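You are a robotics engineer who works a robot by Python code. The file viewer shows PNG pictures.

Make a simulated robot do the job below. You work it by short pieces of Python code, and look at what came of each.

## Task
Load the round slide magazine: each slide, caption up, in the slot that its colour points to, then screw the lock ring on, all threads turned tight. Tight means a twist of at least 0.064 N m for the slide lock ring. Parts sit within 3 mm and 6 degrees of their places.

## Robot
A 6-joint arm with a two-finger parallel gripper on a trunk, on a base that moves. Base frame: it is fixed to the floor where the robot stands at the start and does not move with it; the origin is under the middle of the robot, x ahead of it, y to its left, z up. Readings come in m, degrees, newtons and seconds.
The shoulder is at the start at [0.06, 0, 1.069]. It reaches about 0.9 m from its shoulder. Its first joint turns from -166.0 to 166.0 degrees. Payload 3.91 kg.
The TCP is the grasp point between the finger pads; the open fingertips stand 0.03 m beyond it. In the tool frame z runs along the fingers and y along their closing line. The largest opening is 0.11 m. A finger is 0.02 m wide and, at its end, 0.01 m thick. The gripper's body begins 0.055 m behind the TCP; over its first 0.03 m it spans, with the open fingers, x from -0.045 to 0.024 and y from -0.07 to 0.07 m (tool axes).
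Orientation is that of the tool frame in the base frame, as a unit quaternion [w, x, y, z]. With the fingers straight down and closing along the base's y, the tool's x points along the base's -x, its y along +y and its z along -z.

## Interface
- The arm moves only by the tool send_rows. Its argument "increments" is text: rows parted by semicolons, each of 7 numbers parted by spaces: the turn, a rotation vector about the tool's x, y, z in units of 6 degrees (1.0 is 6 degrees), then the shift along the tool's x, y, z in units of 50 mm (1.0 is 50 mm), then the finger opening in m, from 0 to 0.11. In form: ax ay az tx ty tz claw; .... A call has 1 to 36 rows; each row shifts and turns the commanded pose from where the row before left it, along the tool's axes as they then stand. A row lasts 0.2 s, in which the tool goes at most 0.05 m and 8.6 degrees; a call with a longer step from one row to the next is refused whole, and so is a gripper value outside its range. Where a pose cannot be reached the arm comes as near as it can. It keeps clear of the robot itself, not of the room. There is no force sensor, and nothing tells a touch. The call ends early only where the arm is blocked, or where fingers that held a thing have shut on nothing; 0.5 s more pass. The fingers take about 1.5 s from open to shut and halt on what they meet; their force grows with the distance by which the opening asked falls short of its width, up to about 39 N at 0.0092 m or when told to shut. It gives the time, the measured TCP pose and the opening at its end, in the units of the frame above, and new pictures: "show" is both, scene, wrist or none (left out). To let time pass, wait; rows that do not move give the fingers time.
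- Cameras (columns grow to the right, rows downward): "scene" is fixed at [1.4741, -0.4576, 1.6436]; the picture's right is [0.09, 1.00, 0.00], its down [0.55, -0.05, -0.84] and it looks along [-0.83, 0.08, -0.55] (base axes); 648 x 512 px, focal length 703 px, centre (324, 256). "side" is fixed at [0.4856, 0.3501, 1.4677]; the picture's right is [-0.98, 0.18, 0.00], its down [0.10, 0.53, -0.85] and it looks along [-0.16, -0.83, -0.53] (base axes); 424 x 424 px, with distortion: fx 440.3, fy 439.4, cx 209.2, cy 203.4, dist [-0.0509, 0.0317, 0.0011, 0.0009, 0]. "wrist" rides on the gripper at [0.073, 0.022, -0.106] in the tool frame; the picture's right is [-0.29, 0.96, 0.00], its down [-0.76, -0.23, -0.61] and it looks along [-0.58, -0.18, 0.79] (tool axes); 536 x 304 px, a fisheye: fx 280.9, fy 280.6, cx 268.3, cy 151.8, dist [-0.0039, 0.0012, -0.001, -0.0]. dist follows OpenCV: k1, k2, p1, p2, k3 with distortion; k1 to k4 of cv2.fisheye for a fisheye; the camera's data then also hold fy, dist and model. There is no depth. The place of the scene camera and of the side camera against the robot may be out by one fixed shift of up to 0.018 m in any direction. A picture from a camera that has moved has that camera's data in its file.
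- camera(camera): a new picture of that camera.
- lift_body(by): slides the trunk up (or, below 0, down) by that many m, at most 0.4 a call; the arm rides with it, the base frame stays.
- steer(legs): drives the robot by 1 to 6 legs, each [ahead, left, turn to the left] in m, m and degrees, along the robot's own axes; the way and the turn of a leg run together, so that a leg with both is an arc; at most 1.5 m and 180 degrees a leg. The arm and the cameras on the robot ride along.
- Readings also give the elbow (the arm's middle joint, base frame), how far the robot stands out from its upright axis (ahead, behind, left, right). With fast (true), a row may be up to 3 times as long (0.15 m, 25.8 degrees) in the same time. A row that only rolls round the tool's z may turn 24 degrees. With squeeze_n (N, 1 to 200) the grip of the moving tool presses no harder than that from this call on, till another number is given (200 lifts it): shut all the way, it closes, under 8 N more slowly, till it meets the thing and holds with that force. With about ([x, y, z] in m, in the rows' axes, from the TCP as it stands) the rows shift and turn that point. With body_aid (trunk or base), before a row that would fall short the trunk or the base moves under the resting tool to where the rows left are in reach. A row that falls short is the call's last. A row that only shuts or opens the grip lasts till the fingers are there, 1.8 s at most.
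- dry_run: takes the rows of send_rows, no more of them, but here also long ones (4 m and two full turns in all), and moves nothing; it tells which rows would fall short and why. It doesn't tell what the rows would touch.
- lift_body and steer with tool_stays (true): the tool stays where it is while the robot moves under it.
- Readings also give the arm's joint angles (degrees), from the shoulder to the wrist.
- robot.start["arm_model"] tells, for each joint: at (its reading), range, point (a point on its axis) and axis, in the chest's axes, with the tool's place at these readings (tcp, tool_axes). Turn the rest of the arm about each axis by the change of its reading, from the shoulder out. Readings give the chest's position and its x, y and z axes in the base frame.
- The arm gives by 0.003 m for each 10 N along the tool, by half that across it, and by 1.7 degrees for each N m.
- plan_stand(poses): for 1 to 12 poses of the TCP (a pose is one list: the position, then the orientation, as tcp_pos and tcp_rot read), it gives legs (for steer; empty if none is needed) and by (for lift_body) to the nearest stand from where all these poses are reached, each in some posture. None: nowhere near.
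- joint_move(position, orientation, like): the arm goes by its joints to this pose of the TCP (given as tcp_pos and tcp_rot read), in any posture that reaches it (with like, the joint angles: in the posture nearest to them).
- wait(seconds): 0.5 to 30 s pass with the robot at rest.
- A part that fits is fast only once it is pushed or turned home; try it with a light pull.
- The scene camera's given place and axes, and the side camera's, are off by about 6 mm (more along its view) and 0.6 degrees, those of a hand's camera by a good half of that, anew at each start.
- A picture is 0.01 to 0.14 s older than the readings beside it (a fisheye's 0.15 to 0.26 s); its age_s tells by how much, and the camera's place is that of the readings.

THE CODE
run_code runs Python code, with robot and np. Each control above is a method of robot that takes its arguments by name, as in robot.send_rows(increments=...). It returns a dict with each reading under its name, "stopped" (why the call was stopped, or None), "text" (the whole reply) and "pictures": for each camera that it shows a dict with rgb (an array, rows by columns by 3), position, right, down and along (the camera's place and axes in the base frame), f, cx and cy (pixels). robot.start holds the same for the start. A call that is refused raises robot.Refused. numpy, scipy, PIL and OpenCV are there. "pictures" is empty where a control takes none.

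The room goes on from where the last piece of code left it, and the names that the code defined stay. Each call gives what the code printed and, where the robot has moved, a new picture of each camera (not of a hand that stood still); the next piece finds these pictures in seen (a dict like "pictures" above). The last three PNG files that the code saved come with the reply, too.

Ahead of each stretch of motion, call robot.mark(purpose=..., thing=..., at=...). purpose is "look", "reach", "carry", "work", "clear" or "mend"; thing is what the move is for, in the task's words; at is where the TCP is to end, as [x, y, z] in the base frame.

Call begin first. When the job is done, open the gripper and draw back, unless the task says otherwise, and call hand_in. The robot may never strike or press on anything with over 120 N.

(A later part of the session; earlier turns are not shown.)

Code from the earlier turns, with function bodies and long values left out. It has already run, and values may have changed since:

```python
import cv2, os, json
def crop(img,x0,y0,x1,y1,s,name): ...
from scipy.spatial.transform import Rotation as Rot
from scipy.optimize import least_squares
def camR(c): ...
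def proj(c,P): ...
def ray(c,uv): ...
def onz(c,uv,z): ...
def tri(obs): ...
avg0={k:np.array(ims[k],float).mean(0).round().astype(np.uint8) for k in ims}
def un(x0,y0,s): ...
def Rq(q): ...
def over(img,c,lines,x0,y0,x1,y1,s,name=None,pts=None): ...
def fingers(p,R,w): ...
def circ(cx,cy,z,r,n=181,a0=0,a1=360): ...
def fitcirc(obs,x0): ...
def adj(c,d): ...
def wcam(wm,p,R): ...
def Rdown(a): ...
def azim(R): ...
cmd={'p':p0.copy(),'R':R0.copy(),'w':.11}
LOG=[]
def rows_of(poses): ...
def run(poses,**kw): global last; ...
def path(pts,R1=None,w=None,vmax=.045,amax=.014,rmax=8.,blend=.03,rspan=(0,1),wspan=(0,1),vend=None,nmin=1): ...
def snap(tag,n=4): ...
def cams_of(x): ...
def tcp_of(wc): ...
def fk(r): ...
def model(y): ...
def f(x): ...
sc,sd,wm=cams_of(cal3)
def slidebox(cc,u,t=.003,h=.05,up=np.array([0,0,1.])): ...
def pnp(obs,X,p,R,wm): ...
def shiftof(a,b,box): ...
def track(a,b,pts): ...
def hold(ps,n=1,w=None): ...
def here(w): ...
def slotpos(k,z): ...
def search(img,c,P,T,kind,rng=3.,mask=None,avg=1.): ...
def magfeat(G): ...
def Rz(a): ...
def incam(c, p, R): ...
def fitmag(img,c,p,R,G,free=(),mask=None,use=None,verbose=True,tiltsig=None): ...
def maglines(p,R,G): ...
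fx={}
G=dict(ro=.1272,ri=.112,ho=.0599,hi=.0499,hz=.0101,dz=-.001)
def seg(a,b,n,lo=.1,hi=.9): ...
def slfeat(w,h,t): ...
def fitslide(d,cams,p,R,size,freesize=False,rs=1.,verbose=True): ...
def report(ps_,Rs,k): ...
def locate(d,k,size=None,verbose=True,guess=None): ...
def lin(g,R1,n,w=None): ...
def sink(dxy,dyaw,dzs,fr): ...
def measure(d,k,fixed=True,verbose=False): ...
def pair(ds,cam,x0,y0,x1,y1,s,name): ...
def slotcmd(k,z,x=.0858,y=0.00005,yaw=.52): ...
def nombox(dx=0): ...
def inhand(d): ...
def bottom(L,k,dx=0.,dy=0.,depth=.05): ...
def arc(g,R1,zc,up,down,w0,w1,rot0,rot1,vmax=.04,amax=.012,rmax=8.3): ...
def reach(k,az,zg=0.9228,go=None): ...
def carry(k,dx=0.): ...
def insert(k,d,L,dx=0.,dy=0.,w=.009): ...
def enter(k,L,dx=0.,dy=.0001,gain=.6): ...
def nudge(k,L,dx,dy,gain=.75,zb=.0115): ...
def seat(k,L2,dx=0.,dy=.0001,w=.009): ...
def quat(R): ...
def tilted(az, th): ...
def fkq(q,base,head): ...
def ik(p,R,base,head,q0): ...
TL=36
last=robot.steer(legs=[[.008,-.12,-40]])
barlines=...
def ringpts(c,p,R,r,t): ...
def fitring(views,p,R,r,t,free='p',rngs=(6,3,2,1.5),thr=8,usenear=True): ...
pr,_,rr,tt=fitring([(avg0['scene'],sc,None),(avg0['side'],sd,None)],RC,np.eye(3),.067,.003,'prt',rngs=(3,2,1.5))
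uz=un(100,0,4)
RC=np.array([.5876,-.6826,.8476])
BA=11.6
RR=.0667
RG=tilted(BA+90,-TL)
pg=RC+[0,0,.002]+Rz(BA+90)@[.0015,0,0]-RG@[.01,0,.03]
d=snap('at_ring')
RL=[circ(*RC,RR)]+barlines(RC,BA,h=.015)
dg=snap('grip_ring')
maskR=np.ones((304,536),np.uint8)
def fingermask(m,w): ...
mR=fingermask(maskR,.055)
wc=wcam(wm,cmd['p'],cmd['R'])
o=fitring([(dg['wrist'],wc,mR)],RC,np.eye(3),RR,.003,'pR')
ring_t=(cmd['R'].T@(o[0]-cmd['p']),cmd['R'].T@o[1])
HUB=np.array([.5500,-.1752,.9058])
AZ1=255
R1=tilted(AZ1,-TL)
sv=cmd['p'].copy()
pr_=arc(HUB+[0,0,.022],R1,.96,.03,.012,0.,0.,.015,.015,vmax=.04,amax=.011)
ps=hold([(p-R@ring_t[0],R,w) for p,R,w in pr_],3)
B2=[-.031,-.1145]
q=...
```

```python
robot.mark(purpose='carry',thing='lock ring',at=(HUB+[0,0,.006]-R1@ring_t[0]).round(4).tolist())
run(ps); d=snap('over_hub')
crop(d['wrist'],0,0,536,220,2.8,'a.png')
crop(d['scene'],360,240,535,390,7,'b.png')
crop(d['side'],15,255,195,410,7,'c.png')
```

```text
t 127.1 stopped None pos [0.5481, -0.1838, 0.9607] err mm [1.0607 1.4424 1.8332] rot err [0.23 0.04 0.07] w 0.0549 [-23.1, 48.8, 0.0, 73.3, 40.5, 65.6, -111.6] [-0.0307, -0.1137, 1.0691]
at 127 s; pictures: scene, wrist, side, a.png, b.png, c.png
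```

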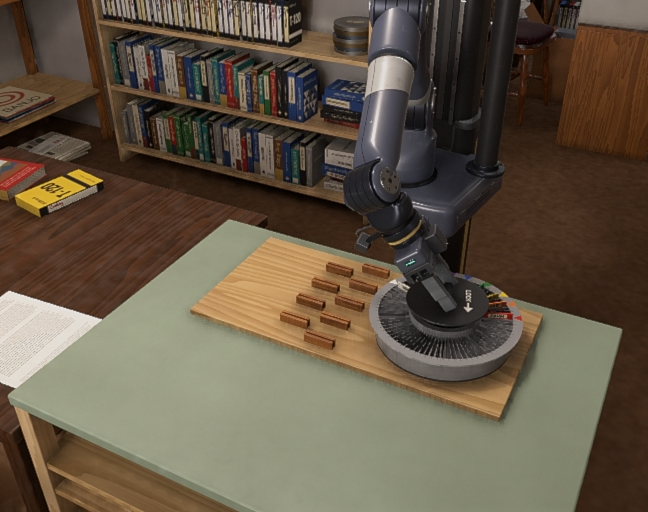

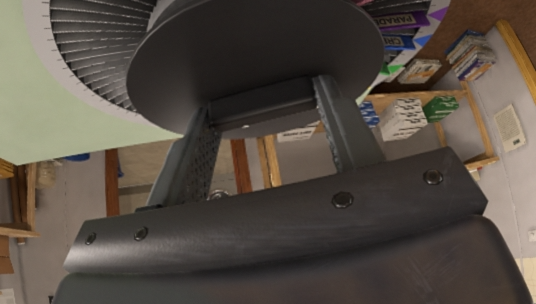

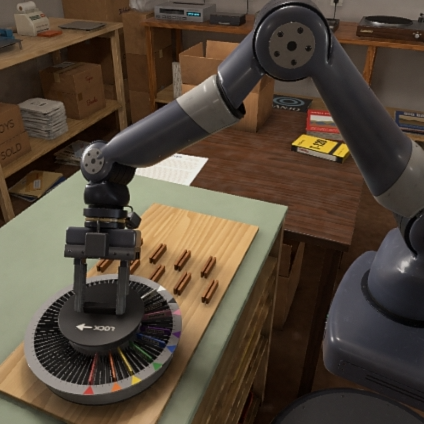

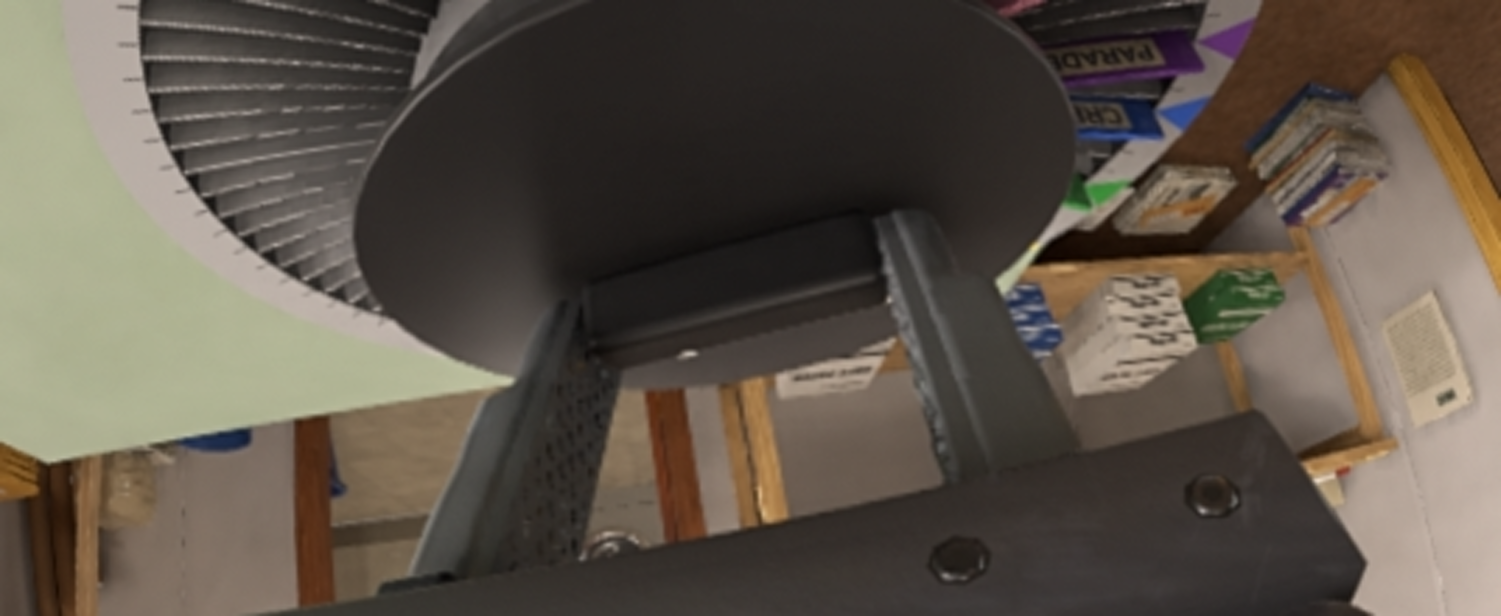

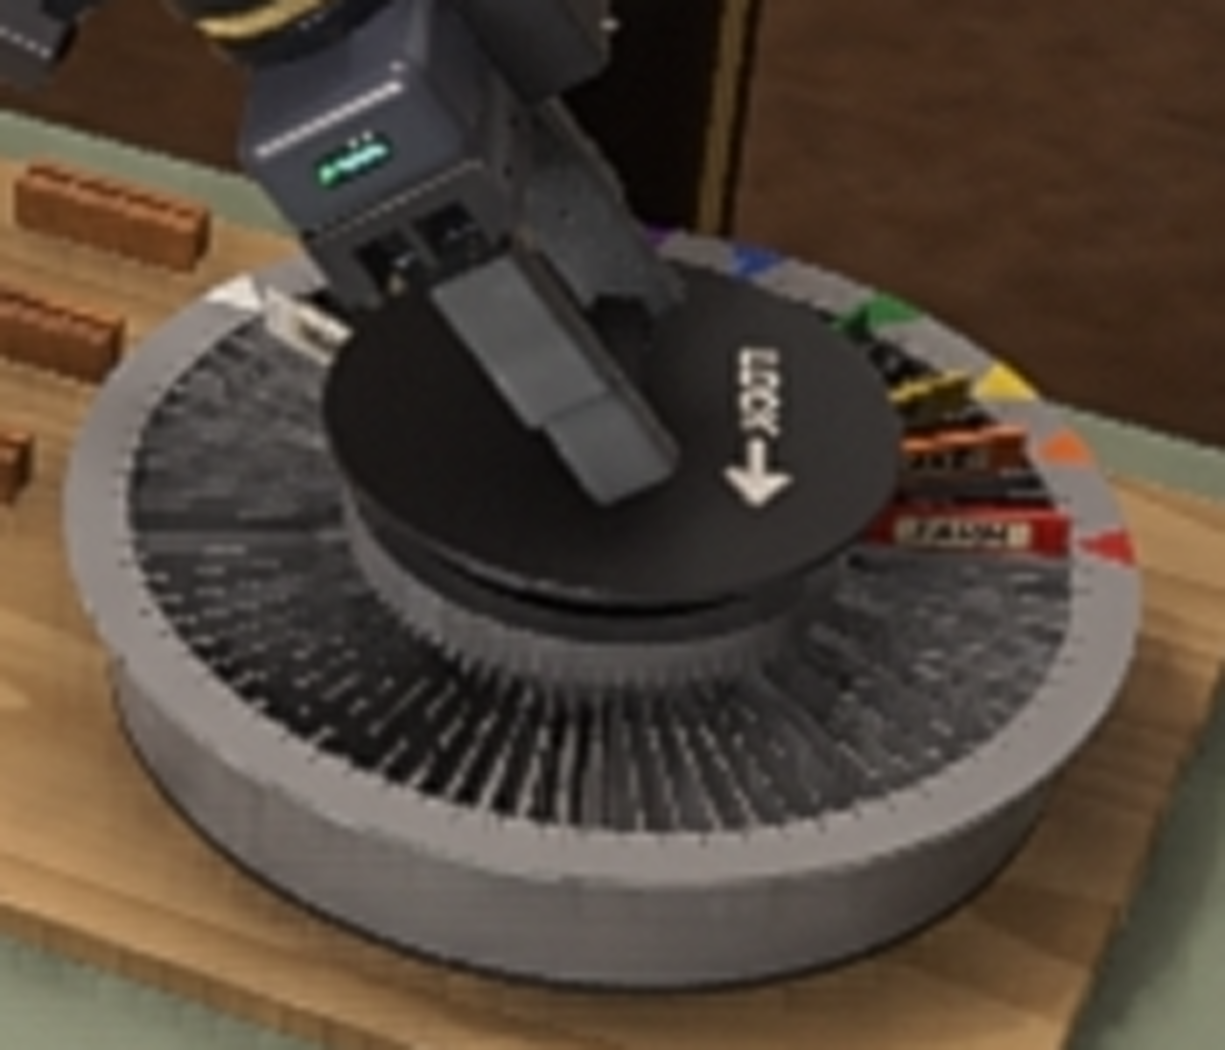

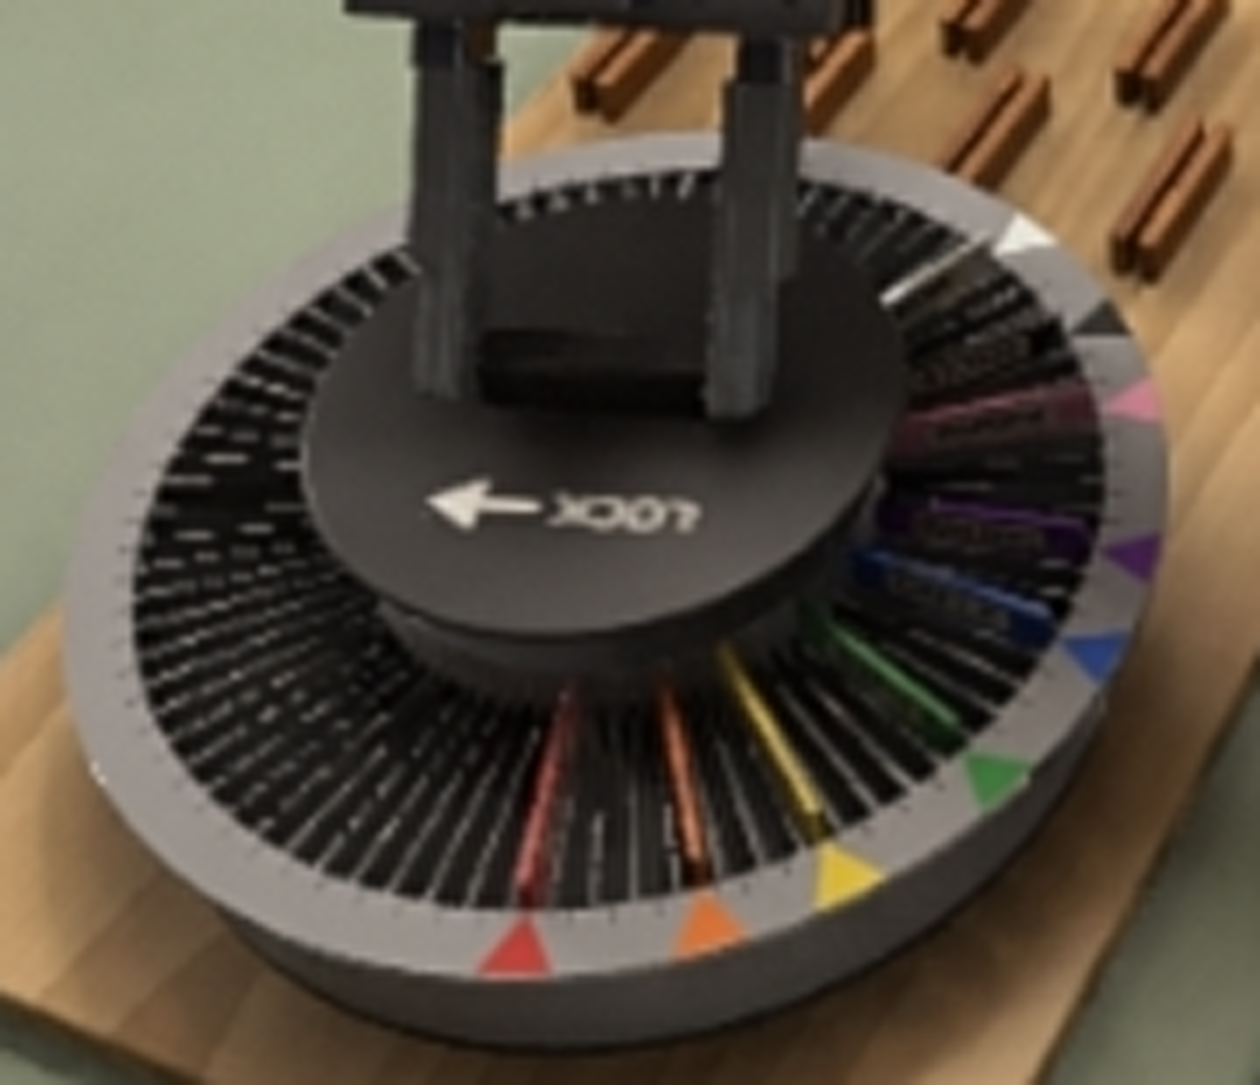

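```python
def ringstate(d,ring_t,show=True):
    wc=wcam(wm,d['cp'],d['cR']); mM=mR.copy()
    cv2.fillConvexPoly(mM,cv2.convexHull(proj(wm,np.vstack([circ(0,0,z,.069) for z in(0,-.004)])@ring_t[1].T+ring_t[0]).round().astype(np.int32)),0)
    pm,Rm,_,O=fitmag(d['wrist'],wc,np.array([.549,-.1762,.8945]),Rz(214.8),G,(),mM,use=('ro','ri','tick','div'))
    print('mag',pm,azim(Rm),np.degrees(Rm[:2,2]))
    p=Rm.T@(d['cp']+d['cR']@ring_t[0]-pm); R=Rm.T@d['cR']@ring_t[1]; W=Rz(214.8)
    print('wrist: ring centre (world axes, from rim centre)',W@p*1e3,'tilt',np.degrees(W@R[:,2])[:2])
    cw=incam(wc,pm,Rm)
    o=fitring([(d['wrist'],cw,mR)],p,R,RR,.003,'pR',rngs=(2,1.5)); print('wrist refit',W@o[0]*1e3,np.degrees(W@o[1][:,2])[:2])
    views=[]
    for k in fx:
        m=np.ones(d[k].shape[:2],np.uint8)
        for s in (-1,1):
            P=np.array([[x,s*(.0275+y),z] for x in(-.014,.014) for y,z in((-.003,.033),(.013,.033),(-.003,-.07),(.02,-.07))])
            cv2.fillConvexPoly(m,cv2.convexHull(proj(fx[k],(P@d['cR'].T+d['cp']-pm)@Rm).round().astype(np.int32)),0)
        views.append((d[k],fx[k],m))
    o=fitring(views,p,R,RR,.003,'p',rngs=(2,1.5,1.2),thr=6); print('fixed',W@o[0]*1e3)
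    if show:
        L=[circ(0,0,0,RR)@R.T+p,(circ(0,0,-.003,RR)@R.T+p,(255,0,0))]
        over(d['wrist'],cw,L+maglines(np.zeros(3),np.eye(3),G)[:4],0,0,536,220,2.8,'a.png')
        over(d['scene'],fx['scene'],L,395,265,500,345,12,'b.png'); over(d['side'],fx['side'],L,48,270,155,365,11,'c.png')
    return W@p,W@o[0]
a_,b_=ringstate(d,ring_t)
```

```text
{'ro': (21, -0.09, 0.27), 'ri': (39, -0.0, 0.14), 'tick': (18, 0.3, 0.42), 'div': (47, -0.1, 0.15)}
mag [ 0.5494 -0.1751  0.8945] 214.75086363343758 [0.0761 0.2701]
wrist: ring centre (world axes, from rim centre) [ 0.5707 -0.2667 33.3055] tilt [ 0.2169 -0.6286]
n [50] res 0.31
wrist refit [ 0.3696  0.0381 33.5208] [ 0.286  -0.0951]
n [67, 61] res 0.44
fixed [ 1.7796  0.3628 33.6653]
at 127 s; pictures: a.png, b.png, c.png
```

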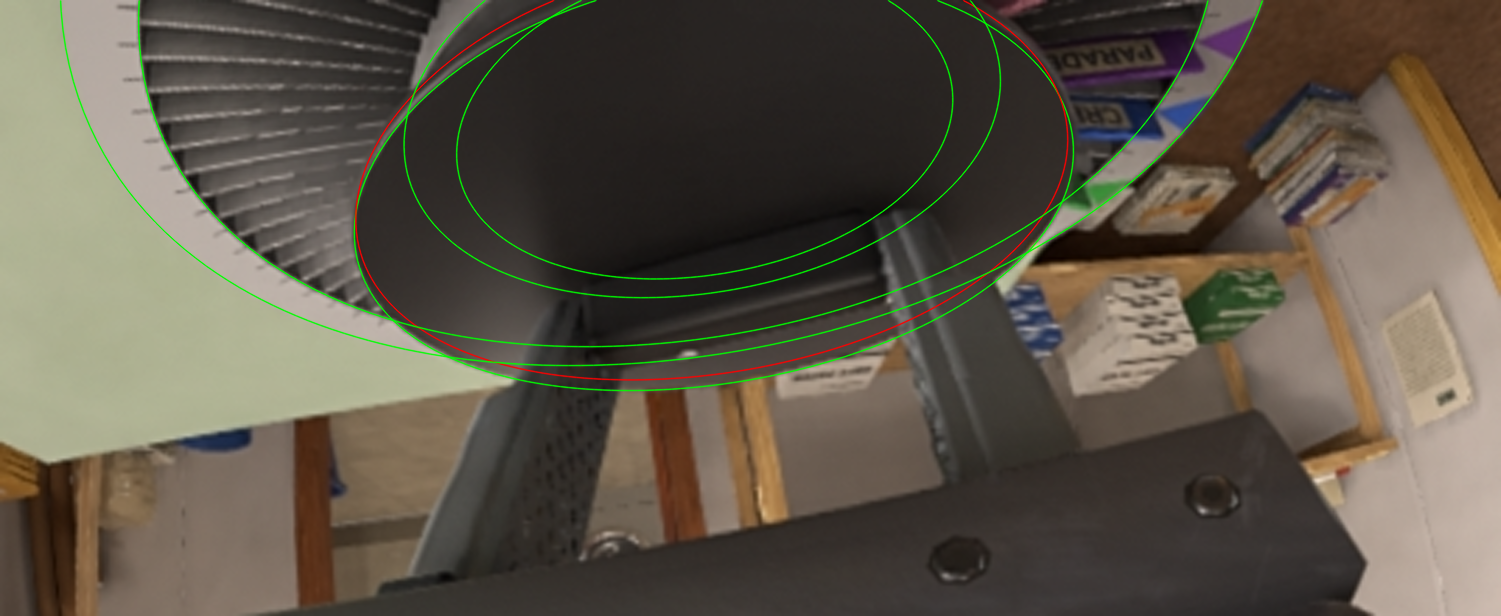

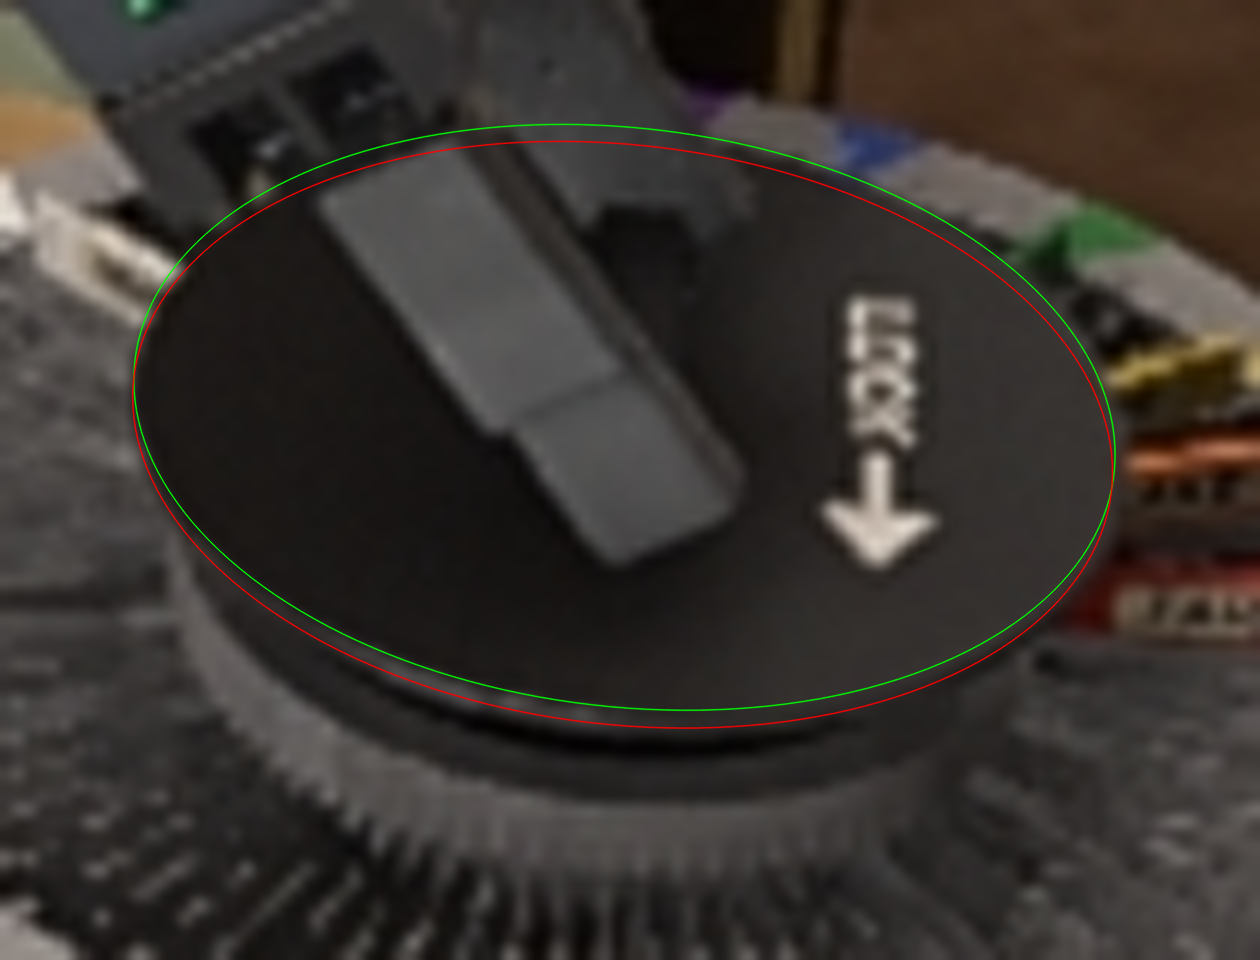

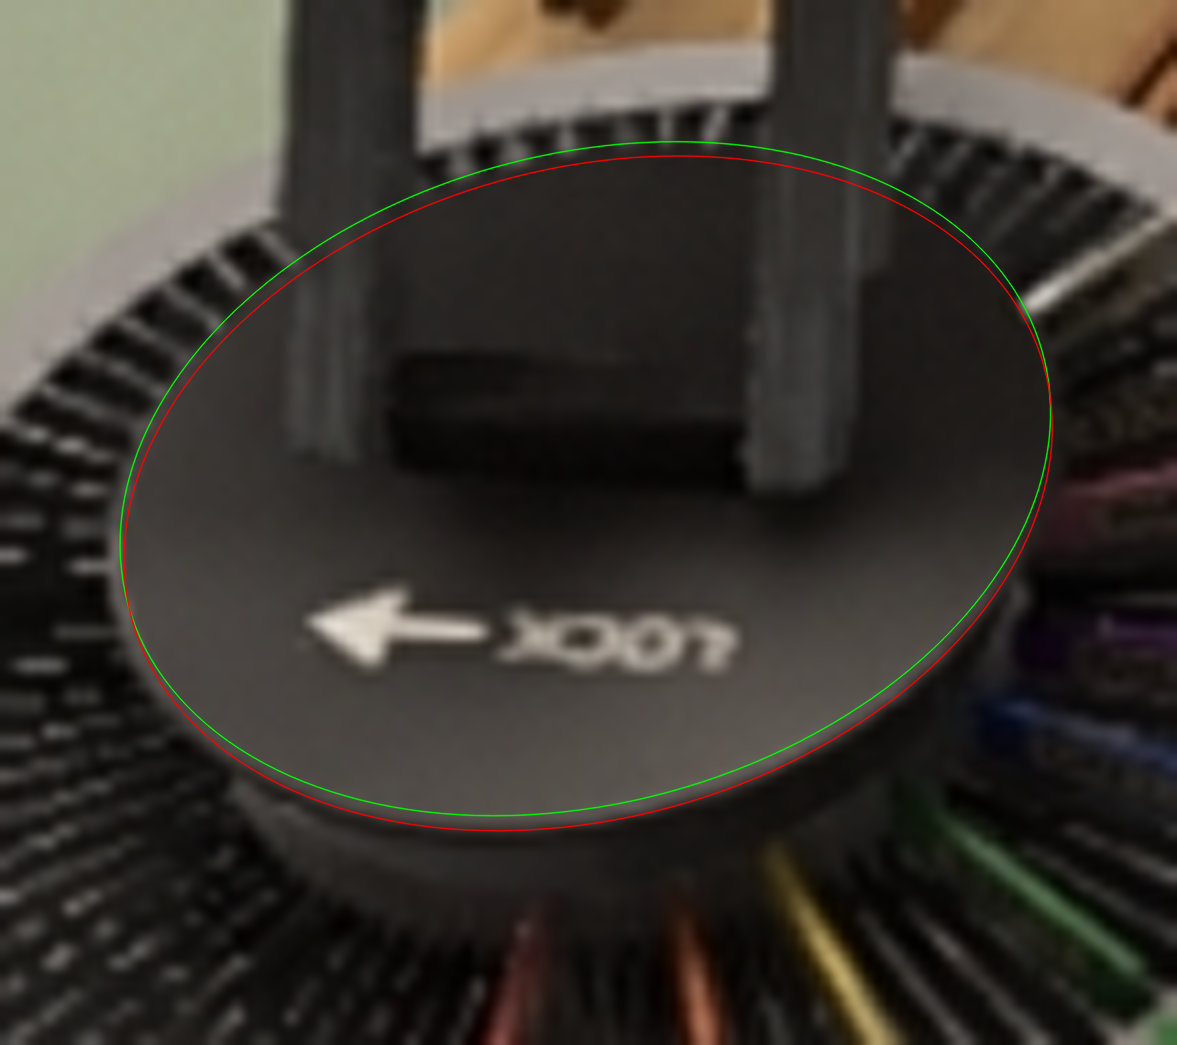

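```python
def ringjoint(d,ring_t,r0,free,gw=.0275,mW=None):
    mW=mR if mW is None else mW
    wc=wcam(wm,d['cp'],d['cR']); mM=mW.copy()
    cv2.fillConvexPoly(mM,cv2.convexHull(proj(wm,np.vstack([circ(0,0,z,.070) for z in(0,-.004)])@ring_t[1].T+ring_t[0]).round().astype(np.int32)),0)
    pm,Rm,_,O=fitmag(d['wrist'],wc,np.array([.5494,-.1751,.8945]),Rz(214.8),G,(),mM,use=('ro','ri','tick','div'),verbose=False)
    p=Rm.T@(d['cp']+d['cR']@ring_t[0]-pm); R=Rm.T@d['cR']@ring_t[1]; W=Rz(214.8); cw=incam(wc,pm,Rm)
    print('mag',pm,round(azim(Rm),2),np.degrees(Rm[:2,2]),'nominal ring',W@p*1e3)
    views=[]
    for k in fx:
        m=np.ones(d[k].shape[:2],np.uint8)
        for s in (-1,1):
            P=np.array([[x,s*(gw+y),z] for x in(-.014,.014) for y,z in((-.003,.033),(.013,.033),(-.003,-.07),(.02,-.07))])
            cv2.fillConvexPoly(m,cv2.convexHull(proj(fx[k],(P@d['cR'].T+d['cp']-pm)@Rm).round().astype(np.int32)),0)
        views.append((d[k],fx[k],m))
    return views,cw,p,R,W,pm,Rm
views,cw,p,R,W,_,_=ringjoint(d,ring_t,RR,'pr')
for nm,v,fr_ in (('fixed',views,'pr'),('all',views+[(dg['wrist'],cw,mR)],'pRr')):
    o=fitring(v,p,R,RR+.0004,.003,fr_,rngs=(2,1.5,1.2),thr=6); print(nm,W@o[0]*1e3,np.degrees(W@o[1][:,2])[:2],o[2])
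L_=[circ(0,0,0,o[2])@o[1].T+o[0],(circ(0,0,-.003,o[2])@o[1].T+o[0],(255,0,0))]
over(d['scene'],fx['scene'],L_,395,265,500,345,12,'b.png'); over(d['side'],fx['side'],L_,48,270,155,365,11,'c.png');
```

```text
mag [ 0.5494 -0.1751  0.8945] 214.74 [0.0795 0.2887] nominal ring [ 0.5748 -0.2832 33.3118]
n [66, 61] res 0.3
fixed [ 1.6746  0.2334 33.6886] [ 0.2136 -0.6472] 0.06711002203659454
n [65, 60, 55] res 0.24
all [ 0.8797  0.0508 32.9119] [ 0.208  -0.9742] 0.06700616642606007
at 127 s; pictures: b.png, c.png
```

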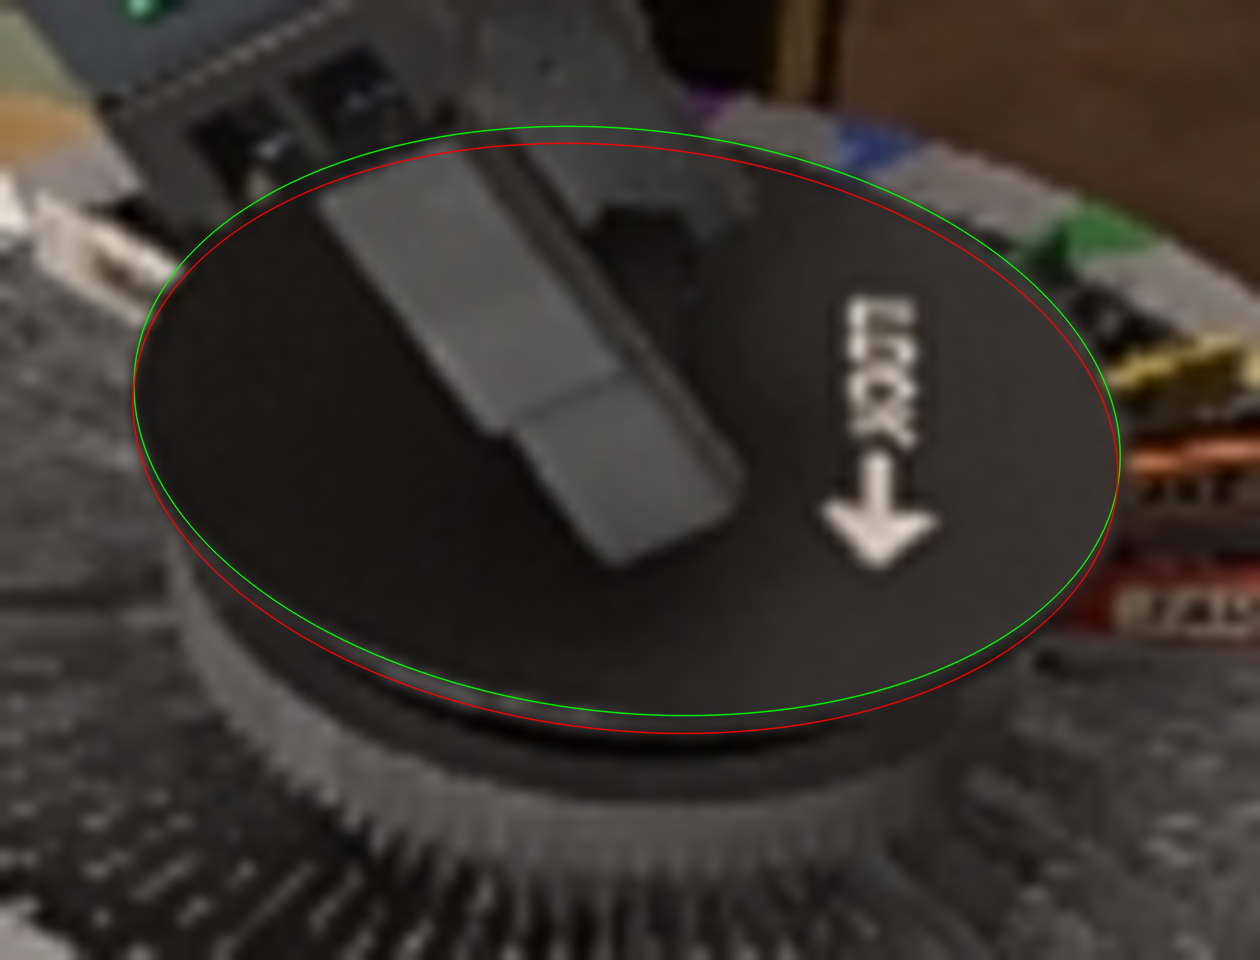

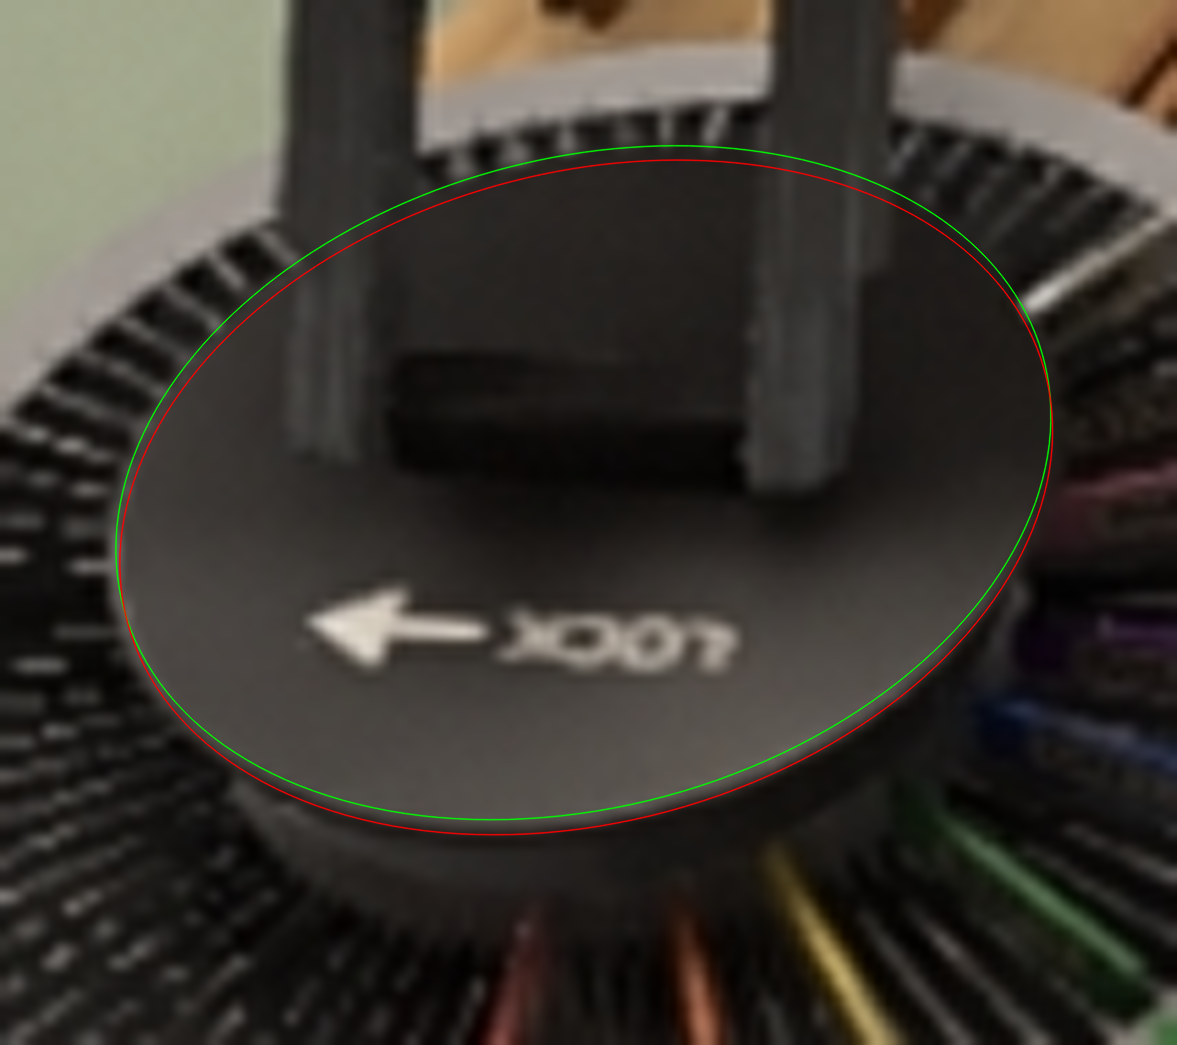

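```python
RR=.067
run(hold(sink(np.array([-.0008,-.00025,0]),0,[.004,.005,.004,.0025],[.8]),3)); d=snap('on_hub')
print((fk(last)[0]-cmd['p'])*1e3)
views,cw,p,R,W,_,_=ringjoint(d,ring_t,RR,'p')
for nm,v,fr_ in (('fixed',views,'p'),('all',views+[(d['wrist'],cw,mR)],'pR')):
    o=fitring(v,p,R,RR,.003,fr_,rngs=(2,1.5,1.2),thr=6); print(nm,W@o[0]*1e3,np.degrees(W@o[1][:,2])[:2])
over(d['wrist'],cw,[circ(0,0,0,.0667)@R.T+p],0,0,536,220,2.8,'a.png')
crop(d['scene'],395,270,500,350,12,'b.png'); crop(d['side'],48,275,155,370,11,'c.png')
```

```text
t 128.6 stopped None pos [0.5457, -0.1845, 0.9454] err mm [-0.5393  0.9924  2.0332] rot err [ 0.11 -0.05  0.13] w 0.0549 [-22.9, 50.0, 0.0, 74.2, 41.1, 64.0, -113.3] [-0.0308, -0.1138, 1.0691]
[-0.8926  0.4204  2.9788]
mag [ 0.5491 -0.1746  0.8944] 215.11 [0.1374 0.1749] nominal ring [ 0.0575 -0.9244 17.848 ]
n [69, 61] res 0.22
fixed [-0.4935 -0.5683 17.9962] [ 0.1522 -0.5344]
n [70, 61, 52] res 0.27
all [-0.6625 -1.0892 17.5235] [-0.1438 -0.1136]
at 129 s; pictures: scene, wrist, side, a.png, b.png, c.png
```

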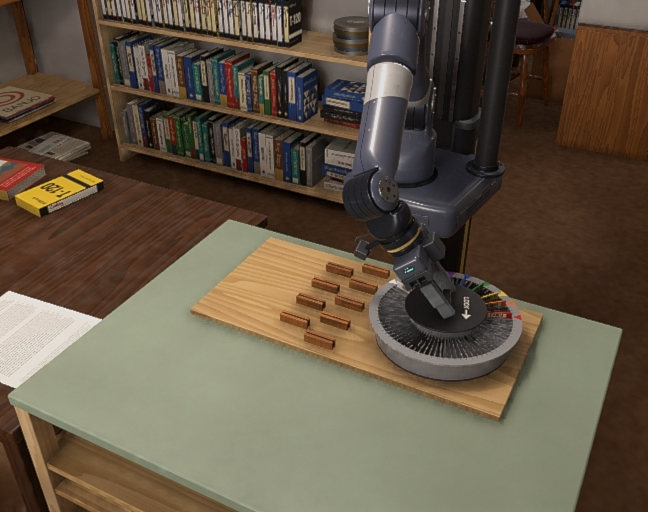

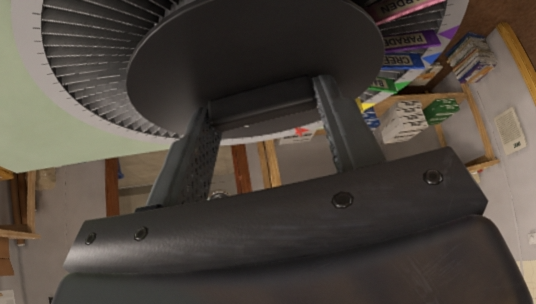

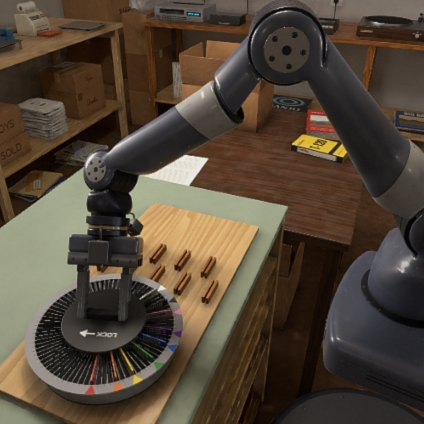

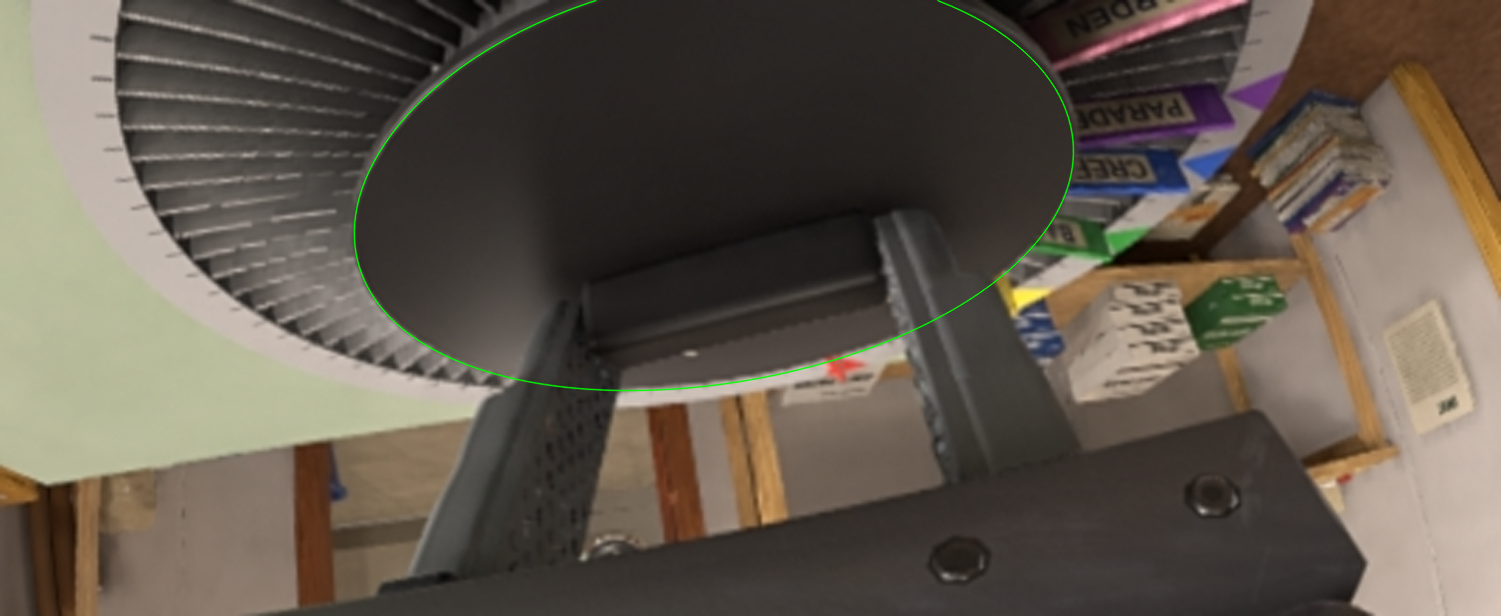

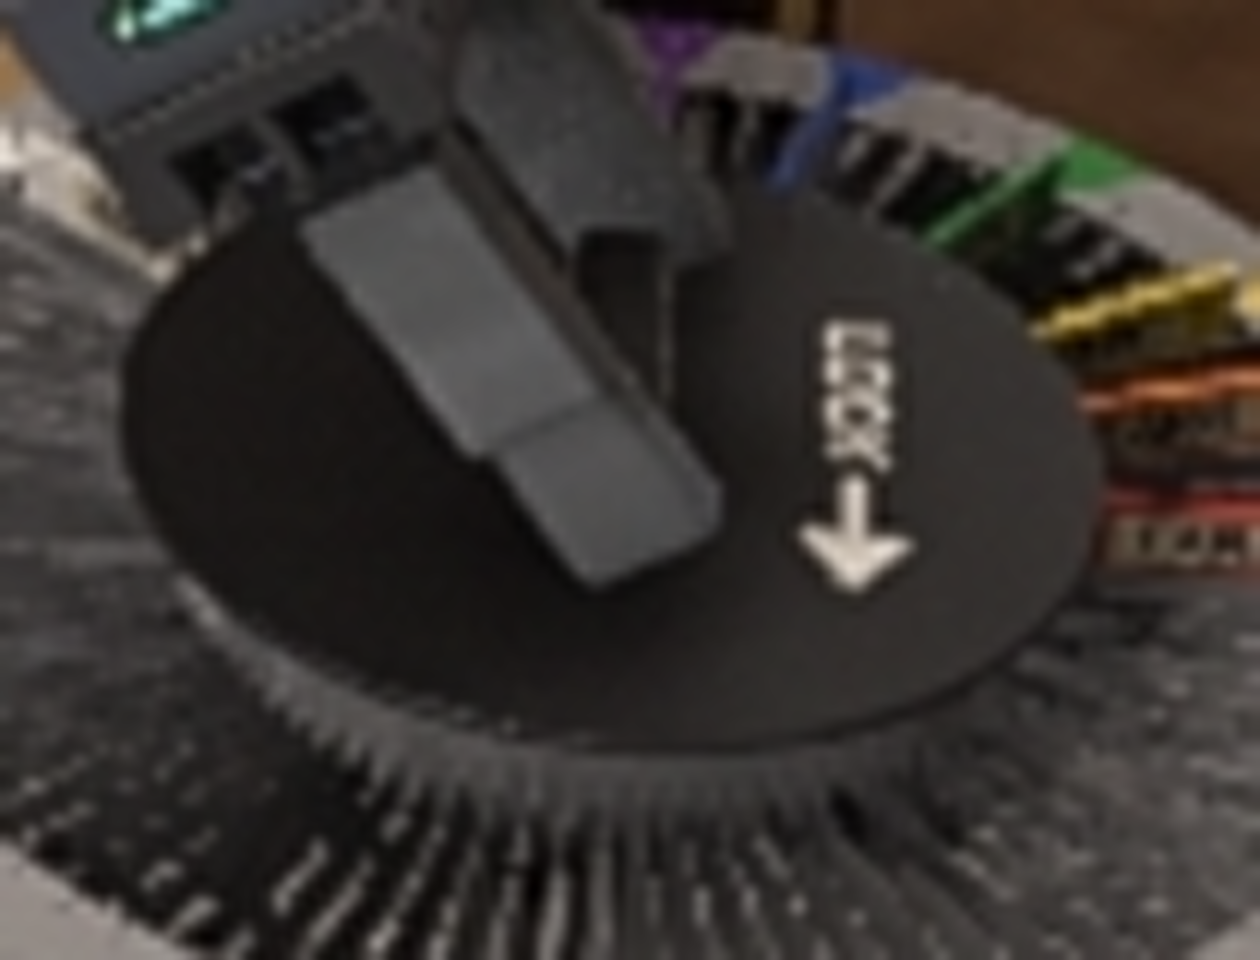

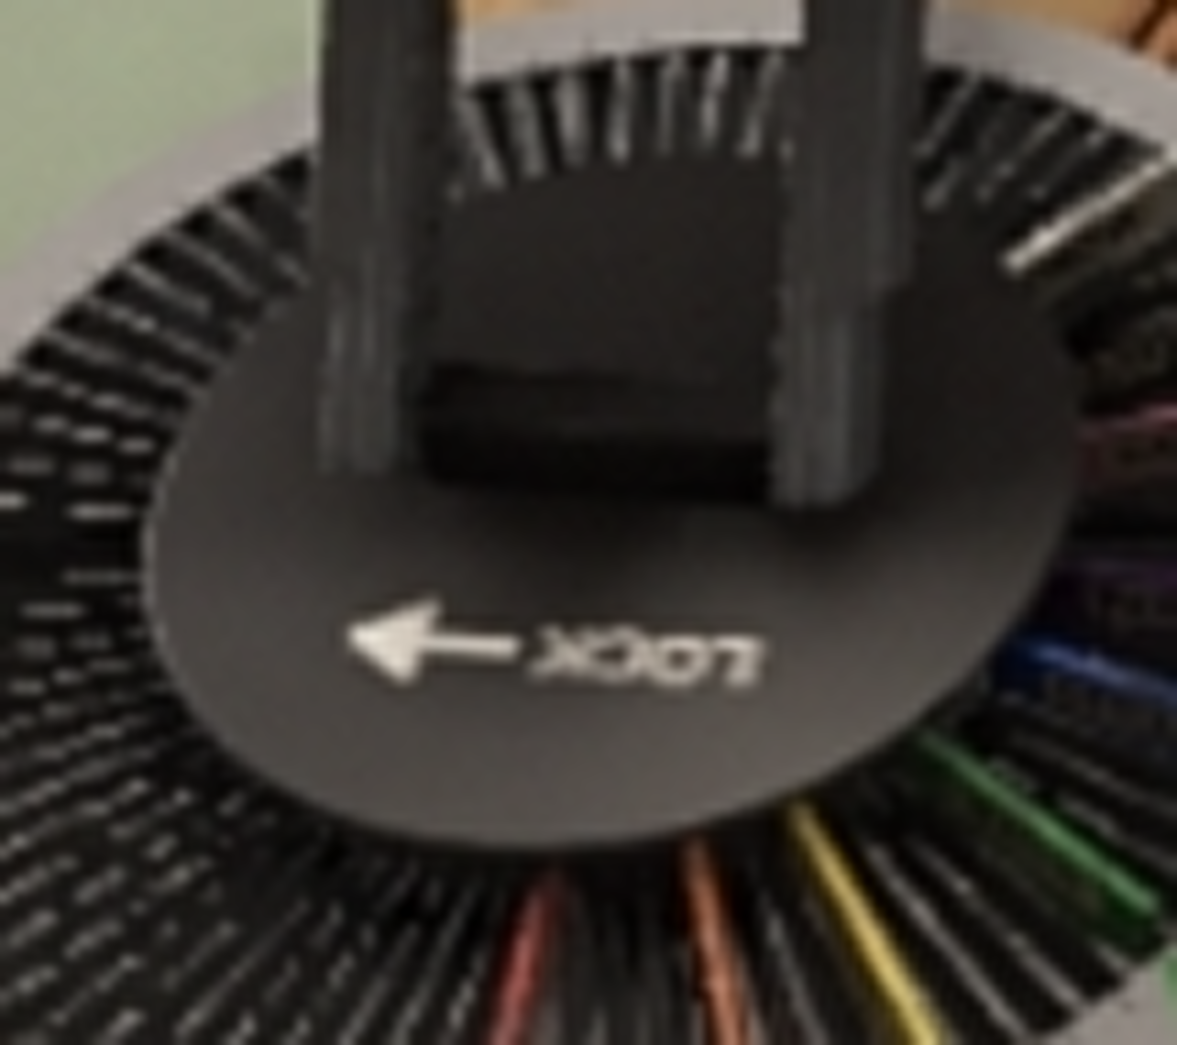

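```python
def magmove(d,ref=None):
    # planar pose of the magazine against the start, from the rim in both fixed cameras
    def one(d):
        x=np.zeros(3); F=magfeat(G)
        for rng in (3,2,1.5):
            O=[]
            for k in fx:
                cc=incam(fx[k],np.r_[x[:2],0],Rz(x[2]))
                for nm in ('ro','ri','tick')+(('div',) if rng<3 else ()):
                    if k=='scene' and nm in('tick','div'): continue
                    P,T,kind,thr=F[nm]
                    if nm=='div': P,T=P[160:],T[160:]
                    q,n,m,ok=search(d[k],cc,P,T,kind,rng); O.append((k,P,q,n,ok&(m>thr)))
            f=lambda x:np.concatenate([((proj(incam(fx[k],np.r_[x[:2],0],Rz(x[2])),P)-q)*n).sum(1)[ok] for k,P,q,n,ok in O])
            x=least_squares(f,x,x_scale=[.001,.001,.5],loss='cauchy',f_scale=.3).x
        return x
    x=one(d); return (Rz(214.8)[:2,:2]@x[:2]*1e3).round(2),round(x[2],2)
for dd in [LOG[0]]+LOG[-6:]: print(dd['tag'],magmove(dd))
pair(LOG[-2:],'side',70,320,190,410,6,'a.png')
```

```text
start (array([0.  , 0.05]), np.float64(-0.01))
steered (array([0.  , 0.06]), np.float64(0.0))
over_ring (array([-0.  ,  0.06]), np.float64(-0.01))
at_ring (array([0.  , 0.06]), np.float64(-0.01))
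grip_ring (array([0.  , 0.06]), np.float64(0.0))
over_hub (array([-0.  ,  0.07]), np.float64(-0.0))
on_hub (array([-1.4 , -0.22]), np.float64(0.37))
at 129 s; pictures: a.png
```

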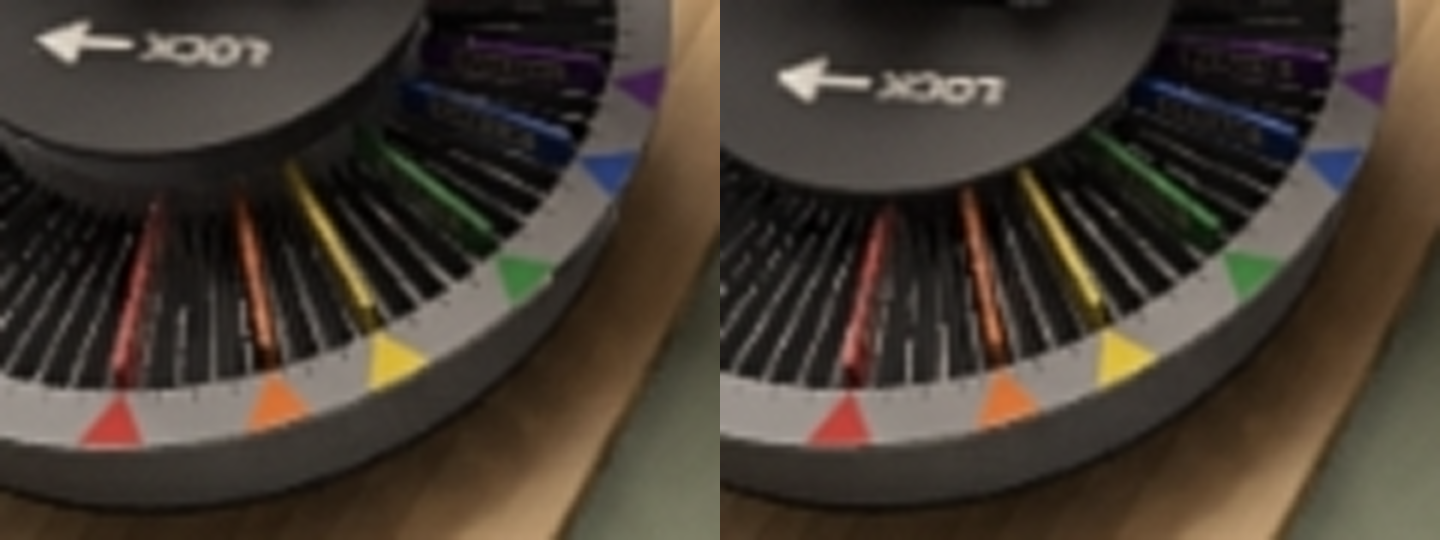

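```python
run(hold(sink(np.zeros(3),0,[.001,.001],[1]),2)); d=snap('on_hub2')
print((fk(last)[0]-cmd['p'])*1e3,magmove(d))
views,cw,p,R,W,_,_=ringjoint(d,ring_t,RR,'p')
for nm,v,fr_ in (('fixed',views,'p'),('wrist',[(d['wrist'],cw,mR)],'pR')):
    o=fitring(v,p,R,RR,.003,fr_,rngs=(2,1.5,1.2),thr=6); print(nm,W@o[0]*1e3,np.degrees(W@o[1][:,2])[:2])
over(d['wrist'],cw,[circ(0,0,0,.0667)@R.T+p],0,0,536,220,2.8,'a.png');
```

```text
t 129.5 stopped None pos [0.5458, -0.1845, 0.9453] err mm [-0.4393  0.9924  3.9332] rot err [ 0.23 -0.14  0.09] w 0.0549 [-22.9, 50.1, 0.0, 74.1, 41.1, 64.0, -113.2] [-0.0311, -0.1137, 1.0691]
[-0.759   0.4277  4.703 ] (array([-1.39, -0.22]), np.float64(0.37))
mag [ 0.5491 -0.1746  0.8924] 215.14 [0.1426 0.1939] nominal ring [ 0.0555 -0.9121 17.8485]
n [68, 59] res 0.21
fixed [-0.4221 -0.5803 17.9636] [ 0.1466 -0.5534]
n [51] res 0.14
wrist [-0.8859 -1.413  17.6634] [-0.1134 -0.0057]
at 130 s; pictures: scene, wrist, side, a.png
```

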